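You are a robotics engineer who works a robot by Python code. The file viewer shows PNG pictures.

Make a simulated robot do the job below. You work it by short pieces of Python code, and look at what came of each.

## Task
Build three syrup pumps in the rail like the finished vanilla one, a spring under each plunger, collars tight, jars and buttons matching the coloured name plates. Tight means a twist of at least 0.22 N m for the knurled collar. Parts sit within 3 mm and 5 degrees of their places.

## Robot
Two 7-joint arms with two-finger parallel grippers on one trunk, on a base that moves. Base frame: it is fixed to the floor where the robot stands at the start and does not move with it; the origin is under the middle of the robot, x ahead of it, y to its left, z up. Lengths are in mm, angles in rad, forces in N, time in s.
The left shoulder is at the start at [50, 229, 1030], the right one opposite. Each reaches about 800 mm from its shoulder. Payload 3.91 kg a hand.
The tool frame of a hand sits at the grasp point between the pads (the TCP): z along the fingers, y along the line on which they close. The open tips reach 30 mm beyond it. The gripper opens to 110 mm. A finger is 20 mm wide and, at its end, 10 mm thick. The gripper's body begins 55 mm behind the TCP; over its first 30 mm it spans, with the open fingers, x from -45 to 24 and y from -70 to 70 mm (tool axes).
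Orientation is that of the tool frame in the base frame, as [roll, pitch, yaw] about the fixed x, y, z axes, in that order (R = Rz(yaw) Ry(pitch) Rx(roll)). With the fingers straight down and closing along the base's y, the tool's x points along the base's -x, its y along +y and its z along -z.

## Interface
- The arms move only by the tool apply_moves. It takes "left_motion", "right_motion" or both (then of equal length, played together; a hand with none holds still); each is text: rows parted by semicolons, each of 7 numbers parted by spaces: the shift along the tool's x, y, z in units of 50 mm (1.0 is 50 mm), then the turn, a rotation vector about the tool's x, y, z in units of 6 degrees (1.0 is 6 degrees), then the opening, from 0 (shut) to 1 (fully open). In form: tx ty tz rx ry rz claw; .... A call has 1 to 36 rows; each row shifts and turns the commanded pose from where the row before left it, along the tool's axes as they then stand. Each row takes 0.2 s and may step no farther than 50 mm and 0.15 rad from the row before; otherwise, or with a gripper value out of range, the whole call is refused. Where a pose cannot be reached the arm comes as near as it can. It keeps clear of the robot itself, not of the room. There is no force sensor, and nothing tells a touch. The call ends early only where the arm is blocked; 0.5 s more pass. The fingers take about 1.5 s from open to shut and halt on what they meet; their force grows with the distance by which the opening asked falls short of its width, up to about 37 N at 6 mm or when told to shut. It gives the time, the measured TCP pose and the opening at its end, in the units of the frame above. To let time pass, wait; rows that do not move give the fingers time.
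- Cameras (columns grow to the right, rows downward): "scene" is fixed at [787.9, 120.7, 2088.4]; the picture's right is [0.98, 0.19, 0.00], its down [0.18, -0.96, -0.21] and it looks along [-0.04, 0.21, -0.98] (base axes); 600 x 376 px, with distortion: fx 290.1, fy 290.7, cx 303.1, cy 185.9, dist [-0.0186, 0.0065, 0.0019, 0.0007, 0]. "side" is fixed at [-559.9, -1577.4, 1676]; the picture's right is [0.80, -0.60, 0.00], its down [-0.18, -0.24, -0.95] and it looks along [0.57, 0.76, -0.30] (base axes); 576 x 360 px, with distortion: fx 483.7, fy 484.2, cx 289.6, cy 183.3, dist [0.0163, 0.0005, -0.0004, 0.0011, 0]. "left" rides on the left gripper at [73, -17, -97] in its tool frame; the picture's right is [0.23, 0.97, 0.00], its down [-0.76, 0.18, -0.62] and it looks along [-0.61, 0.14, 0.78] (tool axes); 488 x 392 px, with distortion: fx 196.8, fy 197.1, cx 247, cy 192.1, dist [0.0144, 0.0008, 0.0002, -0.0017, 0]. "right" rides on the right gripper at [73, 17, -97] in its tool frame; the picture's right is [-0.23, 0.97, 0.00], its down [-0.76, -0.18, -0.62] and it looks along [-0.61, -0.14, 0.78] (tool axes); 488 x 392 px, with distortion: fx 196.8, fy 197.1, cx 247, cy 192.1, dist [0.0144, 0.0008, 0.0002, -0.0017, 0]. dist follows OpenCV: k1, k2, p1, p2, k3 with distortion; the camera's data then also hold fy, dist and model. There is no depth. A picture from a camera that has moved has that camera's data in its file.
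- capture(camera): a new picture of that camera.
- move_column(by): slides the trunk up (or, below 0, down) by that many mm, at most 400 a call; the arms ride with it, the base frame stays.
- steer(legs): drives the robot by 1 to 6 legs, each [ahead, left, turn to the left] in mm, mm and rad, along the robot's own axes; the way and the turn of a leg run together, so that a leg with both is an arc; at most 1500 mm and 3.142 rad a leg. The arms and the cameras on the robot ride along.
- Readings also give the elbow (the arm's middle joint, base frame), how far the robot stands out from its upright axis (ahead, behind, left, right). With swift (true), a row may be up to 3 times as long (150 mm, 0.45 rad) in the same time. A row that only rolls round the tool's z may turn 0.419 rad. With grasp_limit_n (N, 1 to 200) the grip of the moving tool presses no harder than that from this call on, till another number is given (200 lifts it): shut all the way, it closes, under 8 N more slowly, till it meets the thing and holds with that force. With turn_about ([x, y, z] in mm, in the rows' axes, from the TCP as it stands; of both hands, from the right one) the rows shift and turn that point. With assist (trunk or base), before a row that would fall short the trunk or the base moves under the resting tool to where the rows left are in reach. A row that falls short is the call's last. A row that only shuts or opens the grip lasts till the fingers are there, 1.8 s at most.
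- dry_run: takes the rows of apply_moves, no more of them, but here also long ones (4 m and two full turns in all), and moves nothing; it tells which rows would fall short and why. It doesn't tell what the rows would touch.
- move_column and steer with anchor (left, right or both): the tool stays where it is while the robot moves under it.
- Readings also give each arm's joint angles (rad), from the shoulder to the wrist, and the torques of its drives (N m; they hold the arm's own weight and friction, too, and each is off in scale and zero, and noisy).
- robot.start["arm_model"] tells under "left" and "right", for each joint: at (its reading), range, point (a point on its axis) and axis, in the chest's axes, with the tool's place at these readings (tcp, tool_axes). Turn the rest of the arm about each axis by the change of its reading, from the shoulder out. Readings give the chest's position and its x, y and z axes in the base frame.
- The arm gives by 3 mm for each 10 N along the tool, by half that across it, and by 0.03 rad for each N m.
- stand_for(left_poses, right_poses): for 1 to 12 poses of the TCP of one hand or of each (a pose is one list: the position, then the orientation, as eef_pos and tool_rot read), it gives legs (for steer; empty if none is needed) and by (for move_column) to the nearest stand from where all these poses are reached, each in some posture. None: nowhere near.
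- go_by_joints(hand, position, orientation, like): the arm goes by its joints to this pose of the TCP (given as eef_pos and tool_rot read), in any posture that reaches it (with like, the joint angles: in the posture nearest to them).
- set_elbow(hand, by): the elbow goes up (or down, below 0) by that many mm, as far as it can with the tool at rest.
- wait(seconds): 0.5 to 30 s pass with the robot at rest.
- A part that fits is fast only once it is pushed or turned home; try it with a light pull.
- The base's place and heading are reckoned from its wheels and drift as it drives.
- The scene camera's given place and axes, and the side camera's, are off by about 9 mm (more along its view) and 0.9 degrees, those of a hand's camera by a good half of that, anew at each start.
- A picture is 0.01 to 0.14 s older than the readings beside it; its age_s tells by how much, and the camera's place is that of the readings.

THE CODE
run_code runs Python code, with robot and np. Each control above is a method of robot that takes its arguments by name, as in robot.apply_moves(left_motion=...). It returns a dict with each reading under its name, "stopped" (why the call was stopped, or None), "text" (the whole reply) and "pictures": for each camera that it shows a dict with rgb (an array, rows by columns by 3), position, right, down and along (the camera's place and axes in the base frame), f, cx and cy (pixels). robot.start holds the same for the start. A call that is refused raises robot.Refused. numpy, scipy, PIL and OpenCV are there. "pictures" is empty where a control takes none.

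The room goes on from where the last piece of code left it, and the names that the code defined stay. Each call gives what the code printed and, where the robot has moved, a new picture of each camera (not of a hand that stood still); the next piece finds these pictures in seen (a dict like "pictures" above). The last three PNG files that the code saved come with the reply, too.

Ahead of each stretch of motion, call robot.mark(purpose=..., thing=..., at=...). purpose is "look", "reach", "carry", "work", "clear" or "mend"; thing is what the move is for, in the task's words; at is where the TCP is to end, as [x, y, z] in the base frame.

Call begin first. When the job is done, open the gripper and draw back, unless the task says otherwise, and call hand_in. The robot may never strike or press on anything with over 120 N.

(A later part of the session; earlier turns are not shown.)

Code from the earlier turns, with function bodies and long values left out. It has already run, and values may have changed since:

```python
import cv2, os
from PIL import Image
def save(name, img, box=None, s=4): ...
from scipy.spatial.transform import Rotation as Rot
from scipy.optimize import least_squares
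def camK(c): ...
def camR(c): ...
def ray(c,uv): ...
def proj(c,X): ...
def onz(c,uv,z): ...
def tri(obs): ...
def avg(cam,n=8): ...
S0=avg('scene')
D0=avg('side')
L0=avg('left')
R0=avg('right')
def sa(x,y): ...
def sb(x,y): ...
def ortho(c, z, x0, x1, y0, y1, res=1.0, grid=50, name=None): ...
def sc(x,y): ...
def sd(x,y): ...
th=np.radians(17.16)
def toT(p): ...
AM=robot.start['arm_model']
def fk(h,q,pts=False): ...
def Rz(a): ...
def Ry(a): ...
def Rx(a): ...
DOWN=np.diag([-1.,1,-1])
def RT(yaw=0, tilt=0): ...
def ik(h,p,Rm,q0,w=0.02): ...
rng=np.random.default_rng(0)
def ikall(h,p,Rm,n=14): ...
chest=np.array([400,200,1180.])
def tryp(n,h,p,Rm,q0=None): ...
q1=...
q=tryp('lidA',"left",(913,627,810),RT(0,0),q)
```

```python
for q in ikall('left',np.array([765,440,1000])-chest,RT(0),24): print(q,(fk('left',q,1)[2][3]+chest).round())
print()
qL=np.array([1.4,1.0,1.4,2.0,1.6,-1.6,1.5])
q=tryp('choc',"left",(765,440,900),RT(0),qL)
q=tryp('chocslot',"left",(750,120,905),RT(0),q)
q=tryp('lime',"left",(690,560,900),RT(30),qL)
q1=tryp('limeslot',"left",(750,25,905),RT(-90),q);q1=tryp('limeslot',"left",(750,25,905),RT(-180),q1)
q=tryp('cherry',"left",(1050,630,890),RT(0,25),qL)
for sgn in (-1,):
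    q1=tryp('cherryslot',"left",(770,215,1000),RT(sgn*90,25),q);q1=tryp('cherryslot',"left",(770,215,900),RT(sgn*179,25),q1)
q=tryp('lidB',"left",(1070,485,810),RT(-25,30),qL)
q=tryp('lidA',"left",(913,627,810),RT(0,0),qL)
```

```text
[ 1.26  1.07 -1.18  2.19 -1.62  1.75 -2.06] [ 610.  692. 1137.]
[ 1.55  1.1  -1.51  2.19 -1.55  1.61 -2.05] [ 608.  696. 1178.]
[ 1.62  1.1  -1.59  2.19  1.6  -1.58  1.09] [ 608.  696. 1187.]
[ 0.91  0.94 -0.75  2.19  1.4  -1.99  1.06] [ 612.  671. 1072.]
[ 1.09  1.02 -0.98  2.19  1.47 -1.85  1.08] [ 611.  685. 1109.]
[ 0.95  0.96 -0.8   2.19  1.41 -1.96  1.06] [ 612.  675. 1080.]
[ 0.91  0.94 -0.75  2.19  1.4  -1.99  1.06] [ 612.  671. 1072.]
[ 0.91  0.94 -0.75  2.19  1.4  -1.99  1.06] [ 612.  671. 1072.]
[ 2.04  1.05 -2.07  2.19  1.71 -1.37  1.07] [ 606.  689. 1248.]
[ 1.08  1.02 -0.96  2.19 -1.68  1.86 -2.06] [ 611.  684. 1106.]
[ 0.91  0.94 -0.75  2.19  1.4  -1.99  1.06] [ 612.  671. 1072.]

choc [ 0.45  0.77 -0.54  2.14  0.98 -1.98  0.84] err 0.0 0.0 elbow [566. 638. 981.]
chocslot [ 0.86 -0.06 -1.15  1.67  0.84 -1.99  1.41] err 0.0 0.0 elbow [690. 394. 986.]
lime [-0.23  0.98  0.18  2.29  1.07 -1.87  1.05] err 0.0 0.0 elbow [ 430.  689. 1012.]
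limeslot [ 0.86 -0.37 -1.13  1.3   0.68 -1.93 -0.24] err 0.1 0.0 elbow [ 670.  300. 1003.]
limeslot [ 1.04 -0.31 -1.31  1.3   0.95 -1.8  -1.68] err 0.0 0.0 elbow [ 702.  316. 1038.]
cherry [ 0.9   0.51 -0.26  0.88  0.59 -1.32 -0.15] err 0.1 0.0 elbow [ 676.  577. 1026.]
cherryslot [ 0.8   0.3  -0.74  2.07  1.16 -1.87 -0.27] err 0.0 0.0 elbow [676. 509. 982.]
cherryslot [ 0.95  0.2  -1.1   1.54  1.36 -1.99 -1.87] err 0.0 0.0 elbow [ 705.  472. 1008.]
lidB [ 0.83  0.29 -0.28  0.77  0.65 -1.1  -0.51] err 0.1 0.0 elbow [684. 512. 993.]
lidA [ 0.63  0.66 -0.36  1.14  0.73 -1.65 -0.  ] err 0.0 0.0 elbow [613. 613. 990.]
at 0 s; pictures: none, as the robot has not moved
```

```python
print('chest front',onz(S0,(138.7,252.5),1000),'wheel',onz(S0,(206,227),100))
u0,v0=400,200
tgt=Rz(17.16)@np.array([u0,v0,0.]); d=tgt[:2]-np.array([1.7,0.6])
leg=(Rz(-17.16/2)[:2,:2]@d)/np.sinc(th/2/np.pi)
print(tgt,leg)
robot.mark(purpose='reach',thing='jars and rail',at=(Rz(17.16)@np.array([u0+366,v0+259,1220.])).round().tolist())
r=robot.move_column(by=150); print(r['text'])
r=robot.steer(legs=[[float(leg[0]),float(leg[1]),float(th)]]); print(r['text'])
last=r
```

```text
chest front [ 195.69   -4.04 1000.  ] wheel [109.49 142.37 100.  ]
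[323.19 309.11   0.  ] [365.28 258.06]
time: 2.4
left_eef_pos: [366.0, 259.0, 1220.6]
left_tool_rot: [-3.141, -0.001, -3.14]
left_opening: 110.1
left_joint angles: [-0.244, 2.382, 0.641, 1.874, 2.393, -1.557, 0.67]
left_joint torques: [7.6, 5.16, 4.68, -3.92, 0.15, -0.15, 0.02]
left_elbow: [120.5, 434.0, 1397.4]
right_eef_pos: [416.2, -27.9, 1202.0]
right_tool_rot: [-3.14, 0.001, -3.141]
right_opening: 110.0
right_joint angles: [1.819, 0.251, -1.189, 1.522, -1.328, 2.014, -1.768]
right_joint torques: [13.92, -1.12, 7.14, -1.75, 0.1, 0.01, -0.23]
right_elbow: [344.2, -287.0, 1258.4]
trunk travel left (down, up): [-400.0, 103.0]
robot x, y, heading: [1.7, 0.6, -0.0]
stands out: [461.0, 295.0, 509.0, 355.0]
chest position: [0.7, -0.1, 1176.7]
chest axes: [[1.0, 0.0, 0.0], [0.0, 1.0, -0.0001], [0.0, 0.0001, 1.0]]
time: 5.5
left_eef_pos: [582.7, 668.9, 1220.4]
left_tool_rot: [-3.141, -0.001, -2.822]
left_opening: 110.1
left_joint angles: [-0.244, 2.382, 0.642, 1.873, 2.393, -1.557, 0.67]
left_joint torques: [7.38, 5.25, 4.25, -3.47, 0.08, -0.05, 0.06]
left_elbow: [297.4, 755.3, 1399.1]
right_eef_pos: [719.6, 411.2, 1202.3]
right_tool_rot: [-3.14, 0.001, -2.824]
right_opening: 110.0
right_joint angles: [1.819, 0.25, -1.189, 1.522, -1.328, 2.016, -1.768]
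right_joint torques: [13.7, -0.4, 6.9, -1.3, 0.03, -0.08, -0.2]
right_elbow: [732.2, 141.6, 1259.3]
trunk travel left (down, up): [-397.0, 106.0]
robot x, y, heading: [314.7, 308.7, 0.317]
stands out: [461.0, 295.0, 509.0, 355.0]
chest position: [315.4, 307.6, 1176.5]
chest axes: [[0.9503, 0.3112, -0.0002], [-0.3112, 0.9503, -0.0002], [0.0002, 0.0003, 1.0]]
at 6 s; pictures: scene, right, left, side
```

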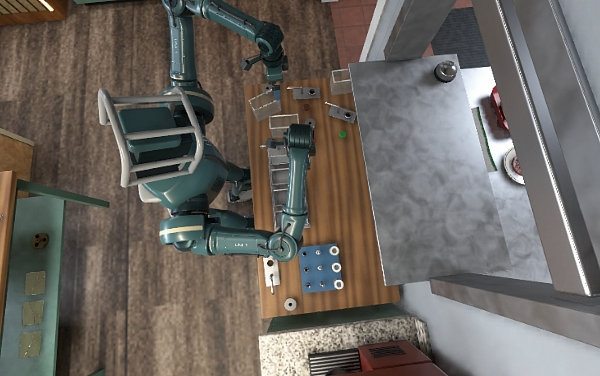

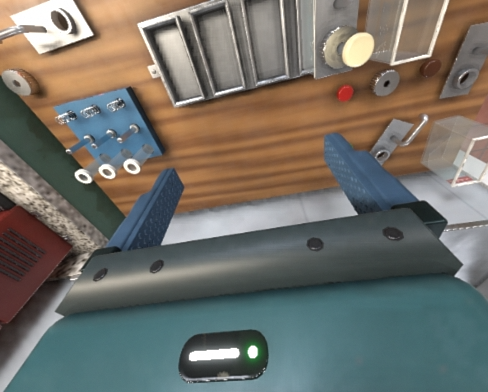

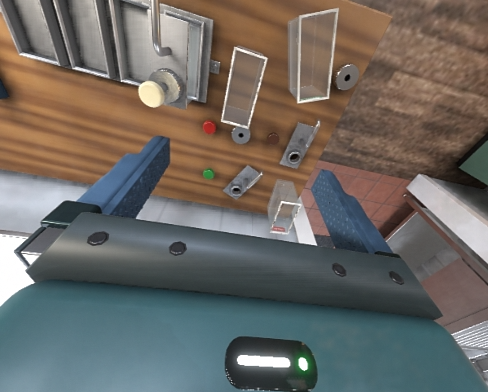

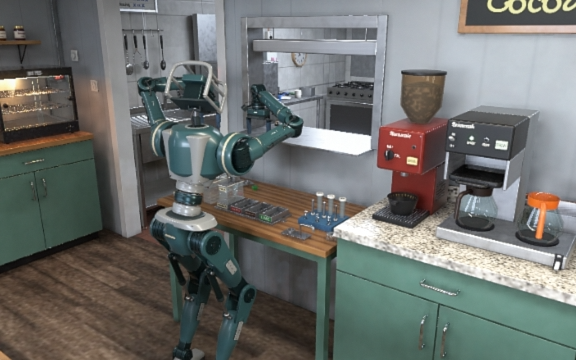

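```python
def Rof(rpy): return Rot.from_euler('xyz',rpy).as_matrix()
def pose_of(r,h): return np.array(r[h+'_eef_pos'],float),Rof(r[h+'_tool_rot'])
V={}
def shot(name,h,n=6):
    c=avg(h,n); c['hand']=h
    c['tcp'],c['Rt']=pose_of(last,h); c['open']=last[h+'_opening']
    V[name]=c; return c
L1=shot('L1','left');R1=shot('R1','right');S1=avg('scene');D1=avg('side')
for c in (L0,R0):
    pass
for nm,c,h in (('L0',L0,'left'),('R0',R0,'right')):
    c['hand']=h; c['tcp'],c['Rt']=pose_of(robot.start,h); V[nm]=c
for c in (L1,R1,L0,R0):
    print(c['position'],c['Rt'].T@(c['position']-c['tcp']),np.round(c['Rt'].T@camR(c),4).ravel().tolist())
print(robot.capture(camera='left')['pictures']['left']['position'],robot.capture(camera='left')['pictures']['left']['position'])
save('a.png',L1['rgb'],(0,0,400,245),4)
save('b.png',R1['rgb'],(0,0,250,200),6)
save('c.png',R1['rgb'],(238,0,488,200),6)
```

```text
[ 518.   627.6 1318.8] [ 74.5  -18.94 -98.31] [0.2234, -0.7611, -0.6089, 0.9747, 0.1736, 0.1407, -0.0014, -0.6249, 0.7807]
[ 644.8  402.4 1299.5] [ 73.71  14.84 -97.3 ] [-0.2298, -0.7617, -0.6058, 0.9732, -0.1787, -0.1445, 0.0018, -0.6228, 0.7824]
[ 293.8  240.4 1167.5] [ 72.13 -18.54 -96.86] [0.2281, -0.7623, -0.6057, 0.9736, 0.1773, 0.1435, -0.002, -0.6224, 0.7827]
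[ 342.3  -12.1 1150.4] [ 73.49  15.69 -96.9 ] [-0.2285, -0.7618, -0.6061, 0.9735, -0.1793, -0.1417, -0.0007, -0.6225, 0.7827]
[ 518.   627.6 1318.8] [ 518.   627.6 1318.8]
at 6 s; pictures: a.png, b.png, c.png
```

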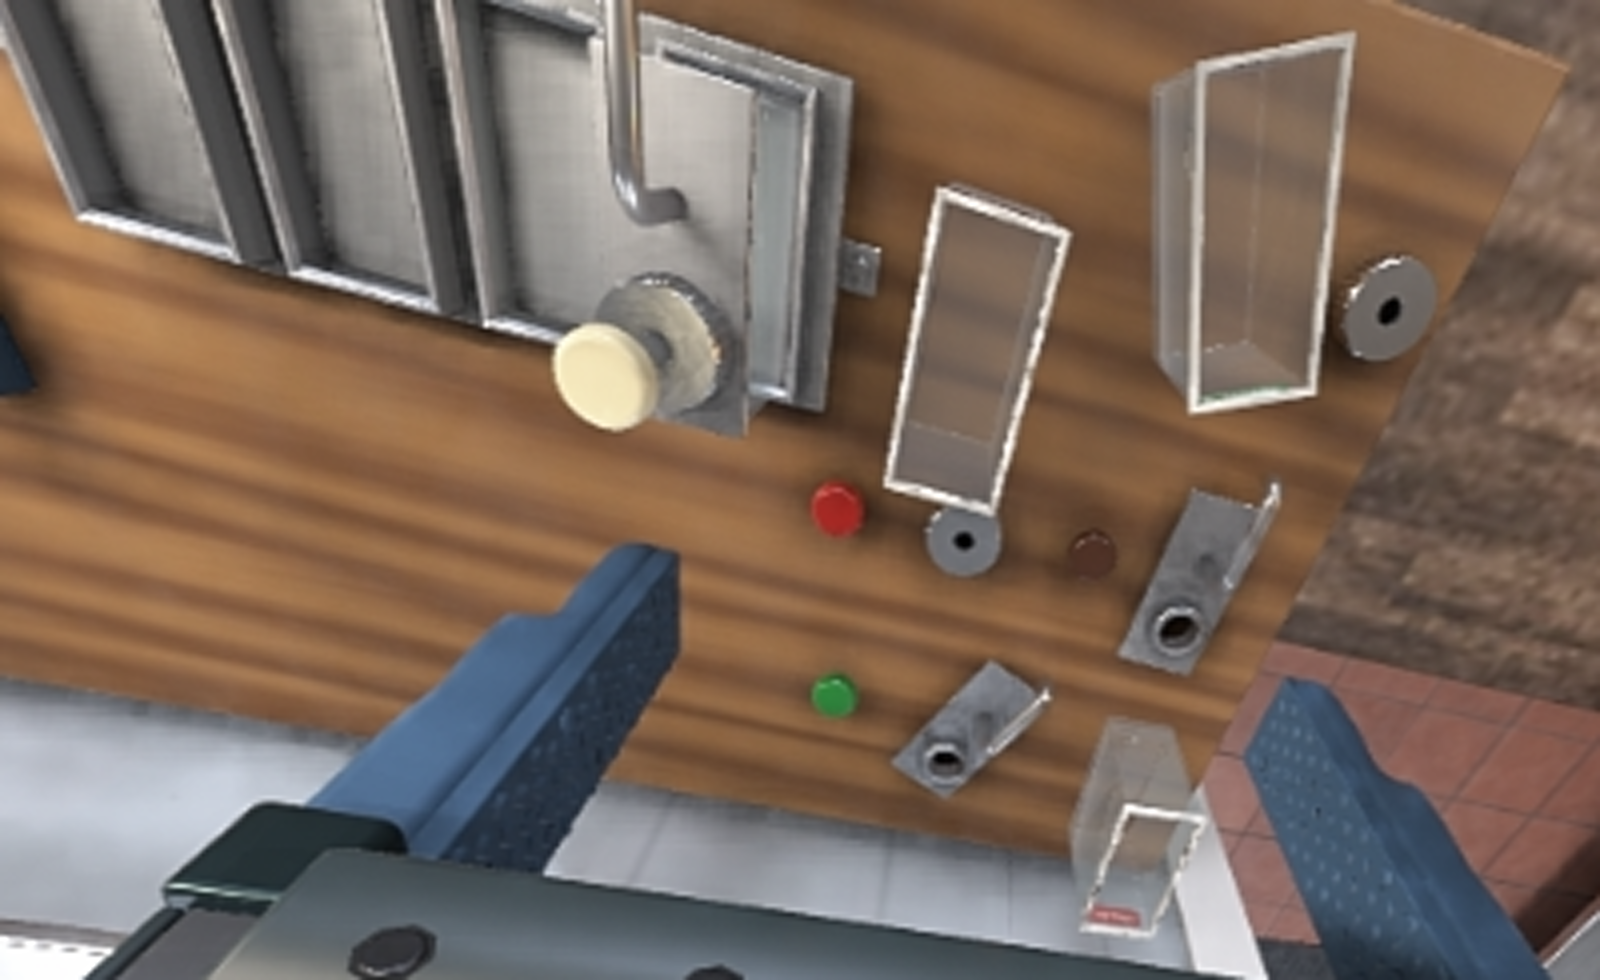

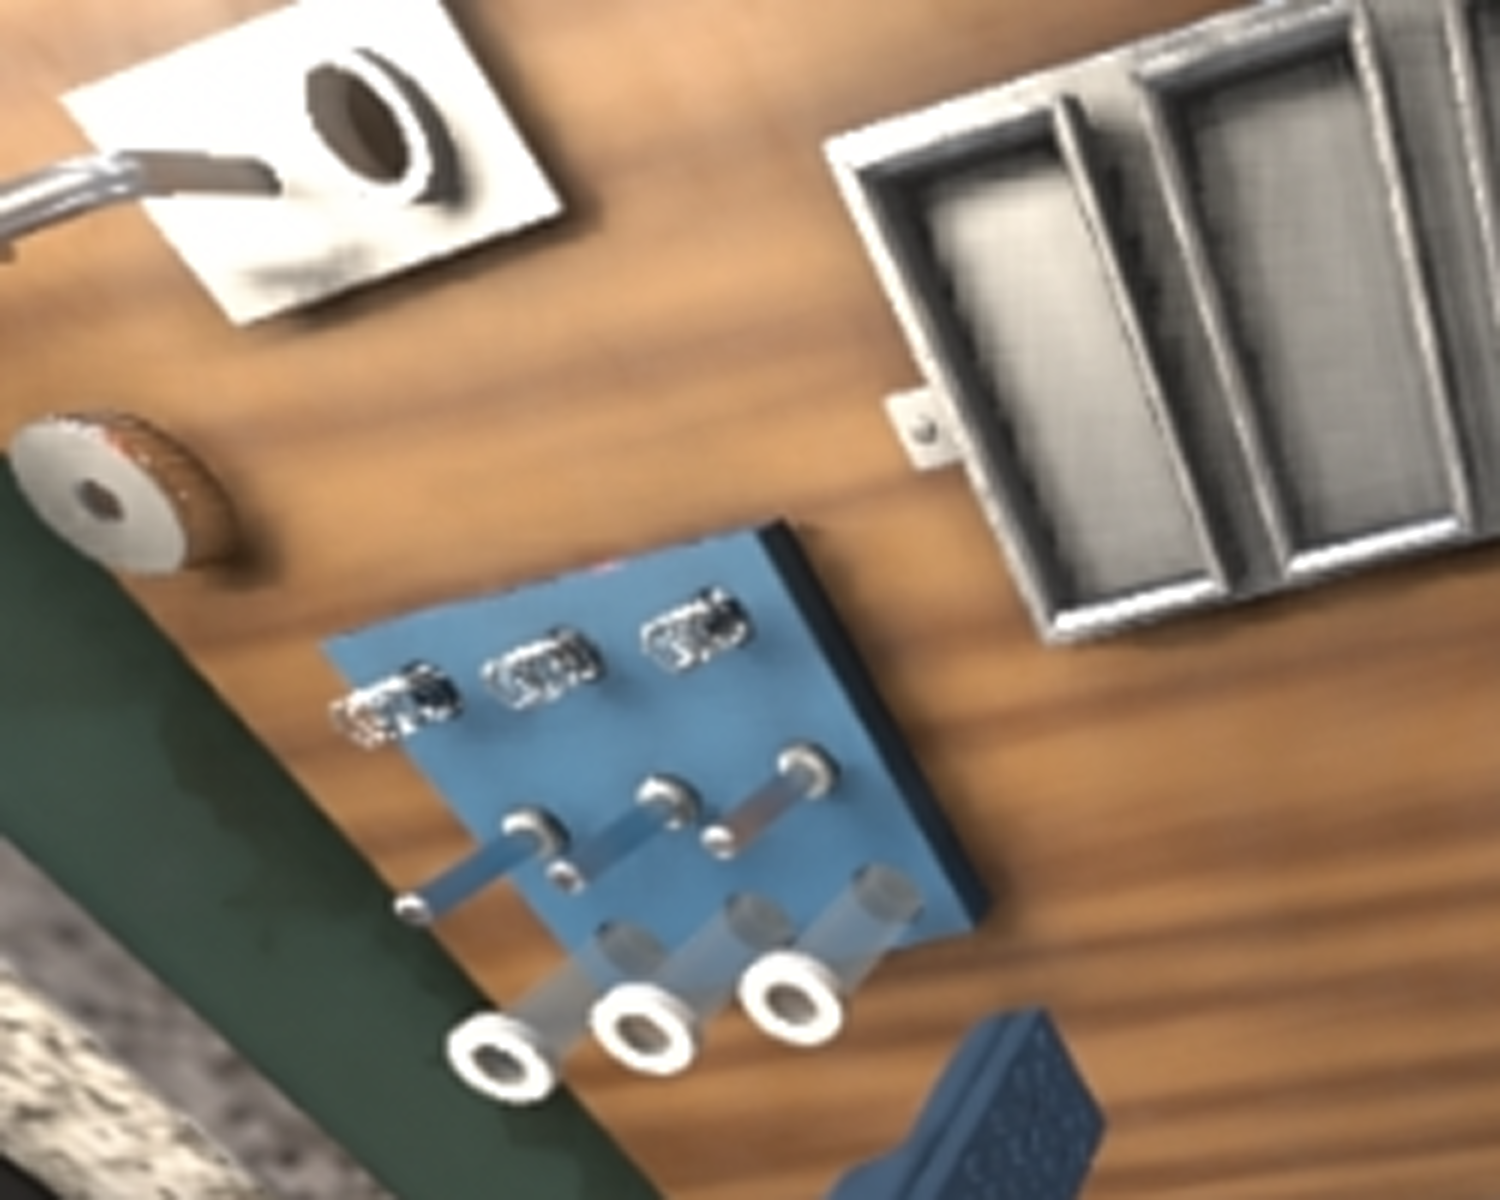

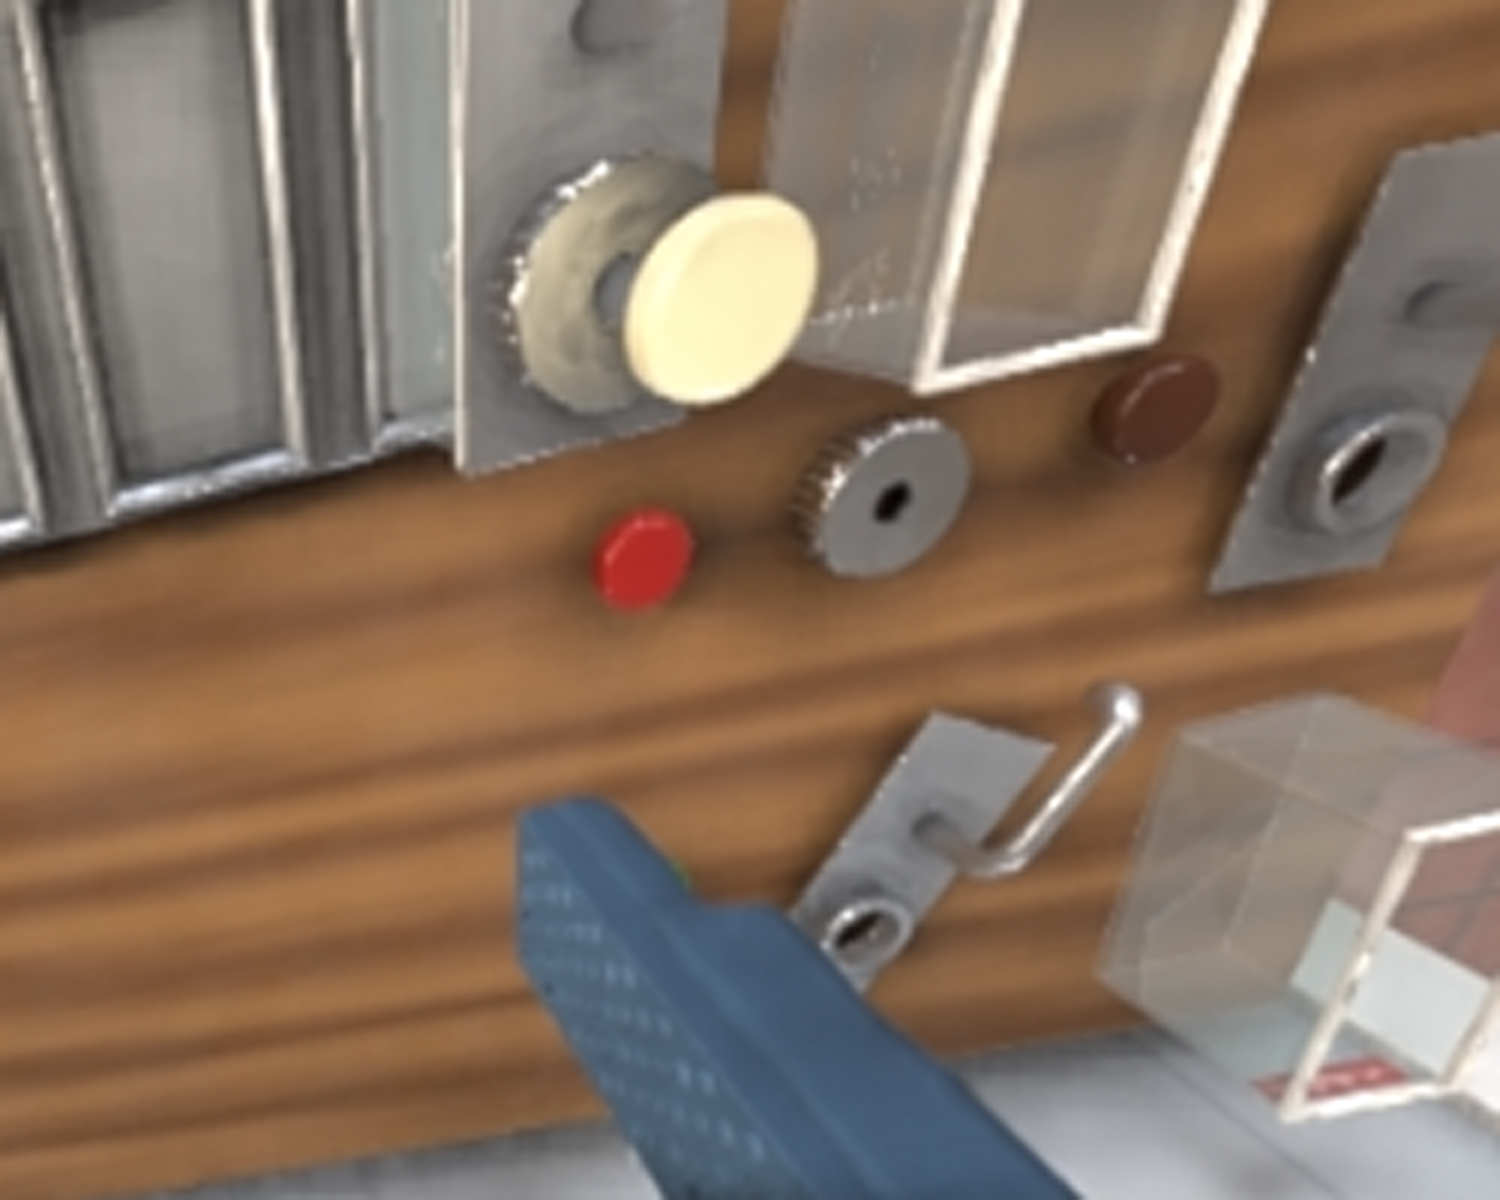

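```python
TH=Rz(17.16)   # table frame -> base
def orth(M): U,_,Vt=np.linalg.svd(M); return U@Vt
NOM={'left':(np.array([73,-17,-97.]),orth(np.array([[0.2275,-0.7618,-0.6063],[0.9738,0.178,0.1417],[0,-0.6227,0.7825]]))),
     'right':(np.array([73,17,-97.]),orth(np.array([[-0.2275,-0.7618,-0.6063],[0.9738,-0.178,-0.1417],[0,-0.6227,0.7825]])))}
def fuse(c):
    t,Rm=NOM[c['hand']]
    R2=camR(c)@Rm.T
    Rf=orth(R2+c['Rt']); p2=c['position']-Rf@t
    c['hp']=TH.T@(p2+c['tcp'])/2; c['hR']=TH.T@Rf
for k in V: fuse(V[k])
def shot(name,h,n=6):
    c=avg(h,n); c['hand']=h
    c['tcp'],c['Rt']=pose_of(last,h); c['open']=last[h+'_opening']; fuse(c)
    V[name]=c; return c
for nm,c in (('S',S0),('D',D0)):
    c['hand']=None; V[nm]=c
MOUNT={'left':np.zeros(6),'right':np.zeros(6)}; DV={}; DRIFT=np.zeros(3)
def rv(x): return cv2.Rodrigues(np.asarray(x,float))[0]
def handpose(n,dv=None,drift=None):
    c=V[n]; d=DV.get(n,np.zeros(6)) if dv is None else dv
    p=c['hp']+d[:3]; Rm=rv(d[3:]/1000)@c['hR']
    if n in('L0','R0'):
        dr=DRIFT if drift is None else drift
        Q=rv([0,0,dr[2]/1000]); p=Q@p+np.r_[dr[:2],0]; Rm=Q@Rm
    return p,Rm
def cam(n,mount=None,dv=None,drift=None,tool=False):
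    c=V[n]; o={k:c[k] for k in('f','fy','cx','cy','dist','rgb')}
    if c['hand'] is None:
        d=DV.get(n,np.zeros(6)) if dv is None else dv
        p=TH.T@c['position']+d[:3]; Rm=rv(d[3:]/1000)@TH.T@camR(c)
    else:
        m=(MOUNT if mount is None else mount)[c['hand']]; t,Rn=NOM[c['hand']]
        hp,hR=(np.zeros(3),np.eye(3)) if tool else handpose(n,dv,drift)
        p=hp+hR@(t+m[:3]); Rm=hR@rv(m[3:]/1000)@Rn
    o.update(position=p,right=Rm[:,0],down=Rm[:,1],along=Rm[:,2],R=Rm); return o
def proj(c,X):
    X=np.asarray(X,float); Rm=c['R'] if 'R' in c else camR(c)
    Xc=(X-c['position'])@Rm; x=Xc[...,0]/Xc[...,2]; y=Xc[...,1]/Xc[...,2]
    k1,k2,p1,p2,k3=c['dist']; r2=x*x+y*y; g=1+k1*r2+k2*r2*r2
    xd=x*g+2*p1*x*y+p2*(r2+2*x*x); yd=y*g+p1*(r2+2*y*y)+2*p2*x*y
    return np.stack([c['f']*xd+c['cx'],c['fy']*yd+c['cy']],-1)
OBS={}
def add(view,x0,y0,s,**pts):
    for k,(x,y) in pts.items(): OBS[(view,k)]=np.array([(x+.5)/s-.5+x0,(y+.5)/s-.5+y0])
add('L1',0,0,4,chFR=(940,183),chFL=(1072,231),chBL=(993,517),chBR=(884,487),liFR=(1198,62),liFL=(1356,31),liBL=(1316,396),liBR=(1189,413),
  red=(838,508),green=(834,695),brown=(1093,556),colM=(963,541),colL=(1389,311),van=(603,377),nA=(1176,628),nB=(944,760),boltL=(858,265),tFL=(1566,68),
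  aBR=(1118,657),aBL=(1187,676),aFR=(1194,488),bFR=(991,661),bBR=(891,763),bBL=(945,798),ceFR=(1124,803),ceFL=(1204,816),ceBR=(1080,932),ceBL=(1153,938),w1BR=(76,219))
add('R1',238,0,6,chBR=(916,394),chBL=(1160,345),red=(645,560),colM=(892,502),brown=(1166,408),van=(725,300),nA=(1380,473),nB=(868,933),aBR=(1211,592),aBL=(1383,566),aFR=(1400,155),bFR=(935,712),bFL=(1056,746),ceFR=(1404,832),ceBR=(1281,1122))
add('R1',0,0,6,cy1=(791,1000),cy2=(642,1030),cy3=(501,1060),pl1=(718,840),pl2=(563,876),pl3=(411,908),colR=(102,497),nR=(365,125),boltR=(924,430),rkFL=(755,528),rkFR=(322,640),rkBL=(975,930),w1BR=(1047,642),rlFR=(824,145),rBL=(562,211),rFL=(238,326),rFR=(61,96))
add('S',230,55,5,cy1=(521,978),cy2=(531,1062),cy3=(544,1147),pl1=(440,986),pl2=(450,1064),colR=(301,1247),nR=(200,1040),tFL=(72,152),tFR=(160,1315),rlFR=(224,882),rkFL=(341,962),rkFR=(366,1191),boltR=(314,886),rBL=(165,996),rFR=(250,1150),rFL=(182,1157))
add('S',235,60,9,chFR=(312,620),chFL=(306,508),chBL=(567,484),chBR=(579,603),liFR=(176,461),liFL=(124,367),liBL=(354,258),liBR=(407,349),red=(697,722),green=(969,670),brown=(643,420),colM=(675,568),colL=(292,253),van=(489,723),nA=(693,284),nB=(1018,492),
  aBR=(767,343),aBL=(762,243),aFR=(526,354),bFR=(838,490),bBR=(1068,572),ceFR=(890,208),ceFL=(870,100))
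add('D',150,130,6,cy1=(1018,378),cy2=(1086,394),cy3=(1155,410),tFR=(1058,735),green=(628,340),pl1=(977,415))
add('R0',150,80,4,tFR=(250,520),nR=(612,473),rlFR=(0,0))
del OBS[('R0','rlFR')]
for k in ('rBL','rFL','rFR'): OBS.pop(('S',k)); 
PT={}
from scipy.sparse import lil_matrix
def BA(extra=None,verbose=True):
    global DRIFT
    names=sorted({k for v,k in OBS if sum(1 for v2,k2 in OBS if k2==k)>1})
    views=sorted({v for v,k in OBS})
    for k in names:
        if k not in PT: PT[k]=tri([(cam(v),uv) for (v,k2),uv in OBS.items() if k2==k])[0]
    x0=np.r_[MOUNT['left'],MOUNT['right'],DRIFT,np.concatenate([DV.get(v,np.zeros(6)) for v in views]),np.concatenate([PT[k] for k in names])]
    idx={k:i for i,k in enumerate(names)}; nv=len(views)
    ob={v:([k for (v2,k) in OBS if v2==v and k in idx]) for v in views}
    uv={v:np.array([OBS[(v,k)] for k in ob[v]]).reshape(-1,2) for v in views}
    ii={v:np.array([idx[k] for k in ob[v]],int) for v in views}
    def f(x):
        m={'left':x[:6],'right':x[6:12]}; dr=x[12:15]; D=x[15:15+6*nv].reshape(-1,6); X=x[15+6*nv:].reshape(-1,3)
        r=[x[:12]/np.tile([3,3,3,6,6,6],2),dr/np.array([15,15,20])]
        for i,v in enumerate(views):
            r.append(D[i]/(np.array([20,20,20,25,25,25]) if V[v]['hand'] is None else np.array([.4,.4,.4,1,1,1])))
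            r.append(((proj(cam(v,m,D[i],dr),X[ii[v]])-uv[v])/0.35).ravel())
        if extra: r.append(extra(m,{k:X[idx[k]] for k in names}))
        return np.concatenate(r)
    s=least_squares(f,x0,loss='soft_l1',f_scale=2.0,max_nfev=25); x=s.x
    MOUNT['left']=x[:6];MOUNT['right']=x[6:12];DRIFT=x[12:15]
    for i,v in enumerate(views): DV[v]=x[15+6*i:21+6*i]
    for k in names: PT[k]=x[15+6*nv+3*idx[k]:][:3]
    sd=np.sqrt(np.diag(np.linalg.inv(s.jac.T@s.jac)))
    print('mount',MOUNT,'sd',sd[:12],'drift',DRIFT)
    for (v,k),p in OBS.items():
        if k in idx:
            e=proj(cam(v),PT[k])-p
            if np.linalg.norm(e)>0.9: print('res',v,k,e)
    if verbose:
        for k in names: print(k,PT[k].round(1),sd[15+6*nv+3*idx[k]:][:3].round(1))
BA()
print(DV)
```

```text
mount {'left': array([ 0.15, -0.66,  1.6 , -1.23,  3.79,  1.9 ]), 'right': array([-0.08,  0.54, -1.23, -0.84, -2.31, -0.3 ])} sd [2.28 2.67 2.49 4.96 4.39 4.02 2.26 2.57 2.42 4.34 4.3  3.99] drift [4.29 6.28 1.71]
aBL [954.9 675.2 793.7] [4.4 5.2 6.5]
aBR [952.1 617.6 790.9] [4.3 4.7 6.4]
aFR [820. 623. 792.] [3.5 4.6 6.4]
bBR [1098.2  466.9  788.2] [5.2 3.9 6.6]
bFR [979.8 524.9 789.4] [4.4 4.1 6.3]
boltR [756.9 -21.  788.7] [3.3 4.3 6.5]
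brown [877.9 571.9 798.4] [3.7 4.3 6.2]
ceBR [1145.9  640.8  895.3] [5.8 4.9 5.6]
ceFL [1007.3  688.9  895.3] [4.8 5.  5.9]
ceFR [1010.6  629.   893.8] [4.4 4.4 5.1]
chBL [831.7 488.  900.6] [3.1 3.3 4.8]
chBR [830.8 428.4 895.9] [3.1 3.1 4.8]
chFL [701.  491.2 895. ] [2.9 3.4 6.6]
chFR [698.9 431.3 894.7] [2.8 3.1 5.9]
colL [697.6 682.4 812.9] [ 3.4  8.1 14.2]
colM [887.1 481.9 802.5] [3.7 3.7 6. ]
colR [ 717.1 -316.9  803.9] [3.9 6.3 5.9]
cy1 [ 915.  -117.9  903.3] [3.6 4.7 4.8]
cy2 [ 915.5 -183.   902.8] [3.7 5.1 4.8]
cy3 [ 917.1 -247.3  902.2] [3.9 5.5 4.9]
green [1035.6  412.2  797.6] [4.7 3.6 6.3]
liBL [736.2 630.8 890.2] [ 3.3  5.7 10. ]
liBR [757.5 569.8 899.6] [3.1 4.2 7.3]
liFL [612.9 581.5 887.5] [3.3 4.7 9.5]
liFR [636.9 523.  894.7] [3.  3.7 7.5]
nA [913.4 645.9 807.5] [4.  4.8 6.2]
nB [1072.9  508.5  805. ] [5.  4.  6.1]
nR [ 648.2 -141.8  805. ] [3.6 4.8 5.1]
pl1 [ 854.6 -117.1  888.1] [3.5 4.7 4.8]
pl2 [ 854.6 -178.   891.9] [3.6 5.2 5.1]
red [889.1 396.8 795.8] [3.7 3.3 6.1]
rkFL [772.2 -89.5 808.5] [3.4 4.7 6. ]
rkFR [ 774.4 -278.2  806.5] [3.8 6.1 5.9]
rlFR [678.8 -10.  794.1] [3.3 4.2 6.5]
tFL [589.1 708.1 813.3] [ 5.1 12.  20.9]
tFR [ 592.8 -363.7  777. ] [4.4 6.5 5.3]
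van [780.4 327.2 998.7] [2.6 2.6 3.9]
w1BR [831.6  -2.3 806.7] [3.9 5.7 9.6]
{'D': array([ 1.25, -3.14, 14.62, -6.34,  3.93,  5.17]), 'L1': array([-0.  , -0.01, -0.03,  0.04,  0.09, -0.05]), 'R0': array([ 0.  ,  0.  , -0.02,  0.06,  0.02, -0.01]), 'R1': array([-0.  ,  0.  ,  0.04, -0.03, -0.09,  0.01]), 'S': array([-2.21, 10.28,  1.31,  4.22, -7.17,  9.56])}
at 6 s; pictures: none, as the robot has not moved
```

```python
from scipy.spatial.transform import Slerp
def meas(h,r=None):
    p,Rm=pose_of(last if r is None else r,h); return TH.T@p,TH.T@Rm
CMD={h:list(meas(h))+[1.0] for h in('left','right')}
def dense(start,wps,blend=40):
    # wps: (p,R,open_mm or None[,speed mm/row]); returns dense samples with time cost
    Ps=[np.array(start[0],float)];Rs=[start[1]];Os=[start[2]];Sp=[]
    for w in wps:
        Ps.append(np.array(w[0],float));Rs.append(Rs[-1] if w[1] is None else w[1])
        Os.append(Os[-1] if len(w)<3 or w[2] is None else w[2]/110.);Sp.append(w[3] if len(w)>3 else 42)
    n=len(wps); sl=Slerp(np.arange(n+1),Rot.from_matrix(np.array(Rs)))
    s=np.linspace(0,n,n*200+1); Ps=np.array(Ps)
    P=np.stack([np.interp(s,np.arange(n+1),Ps[:,i]) for i in range(3)],1)
    L=np.linalg.norm(np.diff(Ps,axis=0),axis=1)
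    for i in range(1,n):
        b=min(blend,0.5*L[i-1],0.5*L[i])
        if b<0.5: continue
        s0=i-b/L[i-1]; s1=i+b/L[i]; A=Ps[i]+(Ps[i-1]-Ps[i])*b/L[i-1]; B=Ps[i]+(Ps[i+1]-Ps[i])*b/L[i]
        m=(s>s0)&(s<s1); t=np.interp(s[m],[s0,i,s1],[0,.5,1])[:,None]
        P[m]=(1-t)**2*A+2*t*(1-t)*Ps[i]+t*t*B
    RR=sl(s); O=np.interp(s,np.arange(n+1),Os)
    sp=np.array(Sp)[np.minimum(((s[1:]+s[:-1])/2).astype(int),n-1)]
    c=np.maximum(np.linalg.norm(np.diff(P,axis=0),axis=1)/sp,(RR[:-1].inv()*RR[1:]).magnitude()/0.135)
    c=np.maximum(c,np.abs(np.diff(O))/0.16)+1e-7
    return P,RR,O,np.r_[0,np.cumsum(c)]
def sample(D,N=None):
    P,RR,O,c=D; e=min(1.5,c[-1]); Tt=c[-1]+e
    n=int(np.ceil(Tt)) if N is None else N
    t=np.linspace(0,Tt,n+1)[1:]
    x=np.where(t<e,t*t/(2*e),np.where(t>Tt-e,c[-1]-(Tt-t)**2/(2*e),t-e/2))
    k=np.interp(x,c,np.arange(len(c)))
    sl=Slerp(np.arange(len(c)),RR)
    return [(np.array([np.interp(a,np.arange(len(c)),P[:,i]) for i in range(3)]),sl(min(a,len(c)-1)).as_matrix(),float(np.interp(a,np.arange(len(c)),O))) for a in k]
def rows(start,seq):
    p,Rm=start[0],start[1]; out=[]
    for q,Q,o in seq:
        out.append(' '.join('%.5f'%v for v in np.r_[Rm.T@(q-p)/50,Rot.from_matrix(Rm.T@Q).as_rotvec()/np.radians(6),np.clip(o,0,1)])); p,Rm=q,Q
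    return out
def ypt(Rm):
    e=Rot.from_matrix(Rm@DOWN).as_euler('ZYX',degrees=True); return np.array([e[0],-e[1],e[2]])
def report(h):
    p,Rm=meas(h); e=p-CMD[h][0]
    print(h,'at',p.round(1),'yaw/tilt/roll',ypt(Rm).round(2),'err',e.round(1),(Rot.from_matrix(Rm@CMD[h][1].T).as_rotvec()*1000).round(0),'open',last[h+'_opening'],'q',last[h+'_joint angles'],'tq',last[h+'_joint torques'],'elbow',(TH.T@last[h+'_elbow']).round())
def play(seqs,dry=False,quiet=False,**kw):
    global last
    N=max(len(s) for s in seqs.values())
    seqs={h:list(s)+[s[-1]]*(N-len(s)) for h,s in seqs.items()}
    R_={h:rows(CMD[h],s) for h,s in seqs.items()}
    if dry:
        r=robot.dry_run(**{h+'_motion':';'.join(v[:36]) for h,v in R_.items()}); print(N,'rows:',r['text']); return r
    nch=int(np.ceil(N/36)); cuts=np.linspace(0,N,nch+1).round().astype(int)
    for a,b in zip(cuts[:-1],cuts[1:]):
        r=robot.apply_moves(**{h+'_motion':';'.join(v[a:b]) for h,v in R_.items()},**kw); last=r
        for h in seqs: CMD[h]=list(seqs[h][b-1])
        if r['stopped']:
            print('STOPPED',r['stopped'],r['text'][:600]); break
    if not quiet:
        print('t',r['time'],N,'rows')
        for h in seqs: report(h)
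    return r
def mv(left=None,right=None,blend=40,dry=False,sync=False,**kw):
    Ds={h:dense(CMD[h],w,blend) for h,w in (('left',left),('right',right)) if w}
    seqs={h:sample(D) for h,D in Ds.items()}
    if sync:
        N=max(len(s) for s in seqs.values()); seqs={h:sample(D,N) for h,D in Ds.items()}
    return play(seqs,dry,**kw)
def mark(purpose,thing,p): robot.mark(purpose=purpose,thing=thing,at=[float(x) for x in (TH@np.array(p,float)).round()])
def tobase(p,Rm): return (TH@np.array(p,float)).tolist(),Rot.from_matrix(TH@Rm).as_euler('xyz').tolist()
def chestT():
    return TH.T@np.array(last['chest position']),TH.T@orth(np.array(last['chest axes']).T)
def ikT(h,p,Rm,q0=None,w=0.02):
    cp,cR=chestT(); q0=np.array(last[h+'_joint angles']) if q0 is None else np.array(q0)
    q,e,ea=ik(h,cR.T@(np.array(p)-cp),cR.T@Rm,q0,w); return q,e,ea,cR@fk(h,q,1)[2][3]+cp
mv(right=[((650,-135,960),RT(-90),70)],dry=True)
q,e,ea,el=ikT('left',(766,460,1040),RT(0),[1.62,1.1,-1.59,2.19,1.6,-1.58,1.09]); print(q,e,ea,el)
cp,cR=chestT(); q0=np.array(last['left_joint angles'])
for t in np.linspace(0,1,9):
    a,B,Ps=fk('left',q0+(q-q0)*t,1); print((cR@a+cp).round(),ypt(cR@B).round(),(cR@Ps[3]+cp).round())
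```

```text
14 rows: every row is in reach
[ 1.7   1.1  -1.53  2.12  1.7  -1.67  1.01] 0.003256201494516172 0.0011919394237640555 [ 589.41  701.2  1197.33]
[ 754.  465. 1220.] [ 1.  0. -0.] [ 507.  637. 1399.]
[ 737.  544. 1216.] [14.  3. -3.] [ 453.  673. 1370.]
[ 718.  596. 1189.] [23.  2. -8.] [ 417.  703. 1325.]
[ 709.  617. 1148.] [ 27.  -0. -12.] [ 405.  724. 1272.]
[ 713.  607. 1106.] [ 27.  -3. -16.] [ 417.  737. 1222.]
[ 727.  575. 1072.] [ 22.  -5. -17.] [ 449.  741. 1184.]
[ 743.  532. 1051.] [ 15.  -5. -15.] [ 495.  736. 1165.]
[ 756.  490. 1041.] [  7.  -3. -10.] [ 545.  722. 1170.]
[ 766.  460. 1040.] [0. 0. 0.] [ 589.  701. 1197.]
at 6 s; pictures: scene, side
```

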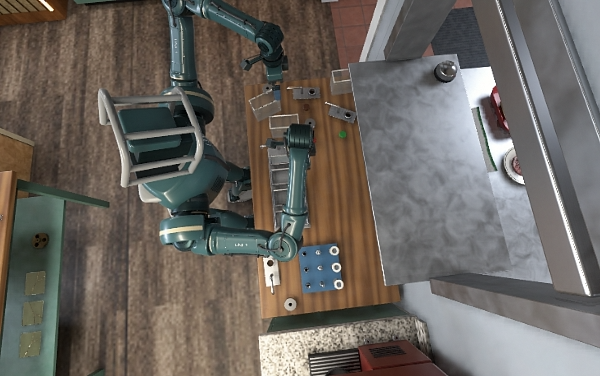

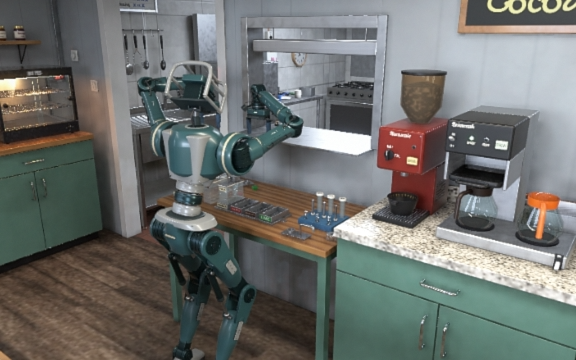

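```python
mark('reach','lid',(730,22,1081))
mv(right=[((730,22,1081),RT(-45),90)])
shot('R2','right')
mark('reach','lid',(650,-138,950))
mv(right=[((650,-138,950),RT(-90),76)])
shot('R3','right')
mark('reach','chocolate jar',(766,460,1040))
p_,o_=tobase((766,460,1040),RT(0))
last=robot.go_by_joints(hand='left',position=p_,orientation=o_,like=[float(x) for x in q]); print(last['stopped'],last['time'])
CMD['left']=[np.array([766,460,1040.]),RT(0),1.0]; report('left'); report('right')
shot('L2','left')
save('a.png',V['R2']['rgb'],(0,0,488,260),3.5)
save('b.png',V['R3']['rgb'],(60,0,400,240),4.5)
save('c.png',V['L2']['rgb'],(0,0,488,260),3.5)
```

```text
t 7.7 8 rows
right at [ 729.2   21.3 1081.4] yaw/tilt/roll [-45.15  -0.17  -0.21] err [-0.8 -0.7  0.4] [-0.  5. -3.] open 90.1 q [1.852, 0.939, -1.525, 2.234, -1.269, 1.682, -1.021] tq [8.96, -1.92, 6.51, -1.34, -0.07, -0.12, -0.25] elbow [ 643. -262. 1234.]
t 9.7 8 rows
right at [ 648.4 -138.9  949.3] yaw/tilt/roll [-90.3   -0.17  -0.15] err [-1.6 -0.9 -0.7] [ 3.  3. -5.] open 76.5 q [1.553, 1.719, -1.723, 2.485, -1.7, 1.463, -0.777] tq [3.42, -1.51, 5.41, 0.9, -0.1, -0.12, -0.15] elbow [ 423. -336. 1176.]
None 13.7
left at [ 765.6  460.3 1040.5] yaw/tilt/roll [ 0.29 -0.   -0.09] err [-0.4  0.3  0.5] [-2. -0.  5.] open 110.1 q [1.644, 1.101, -1.463, 2.117, 1.689, -1.702, 1.012] tq [9.15, -0.27, 5.97, -0.5, 0.1, -0.01, -0.01] elbow [ 591.  699. 1188.]
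right at [ 648.8 -138.6  949.1] yaw/tilt/roll [-90.25  -0.17  -0.15] err [-1.2 -0.6 -0.9] [ 3.  3. -4.] open 76.5 q [1.593, 1.719, -1.754, 2.487, -1.696, 1.475, -0.777] tq [3.0, -1.71, 5.77, 0.62, -0.05, -0.18, -0.17] elbow [ 426. -339. 1172.]
at 14 s; pictures: scene, right, left, side, a.png, b.png, c.png
```

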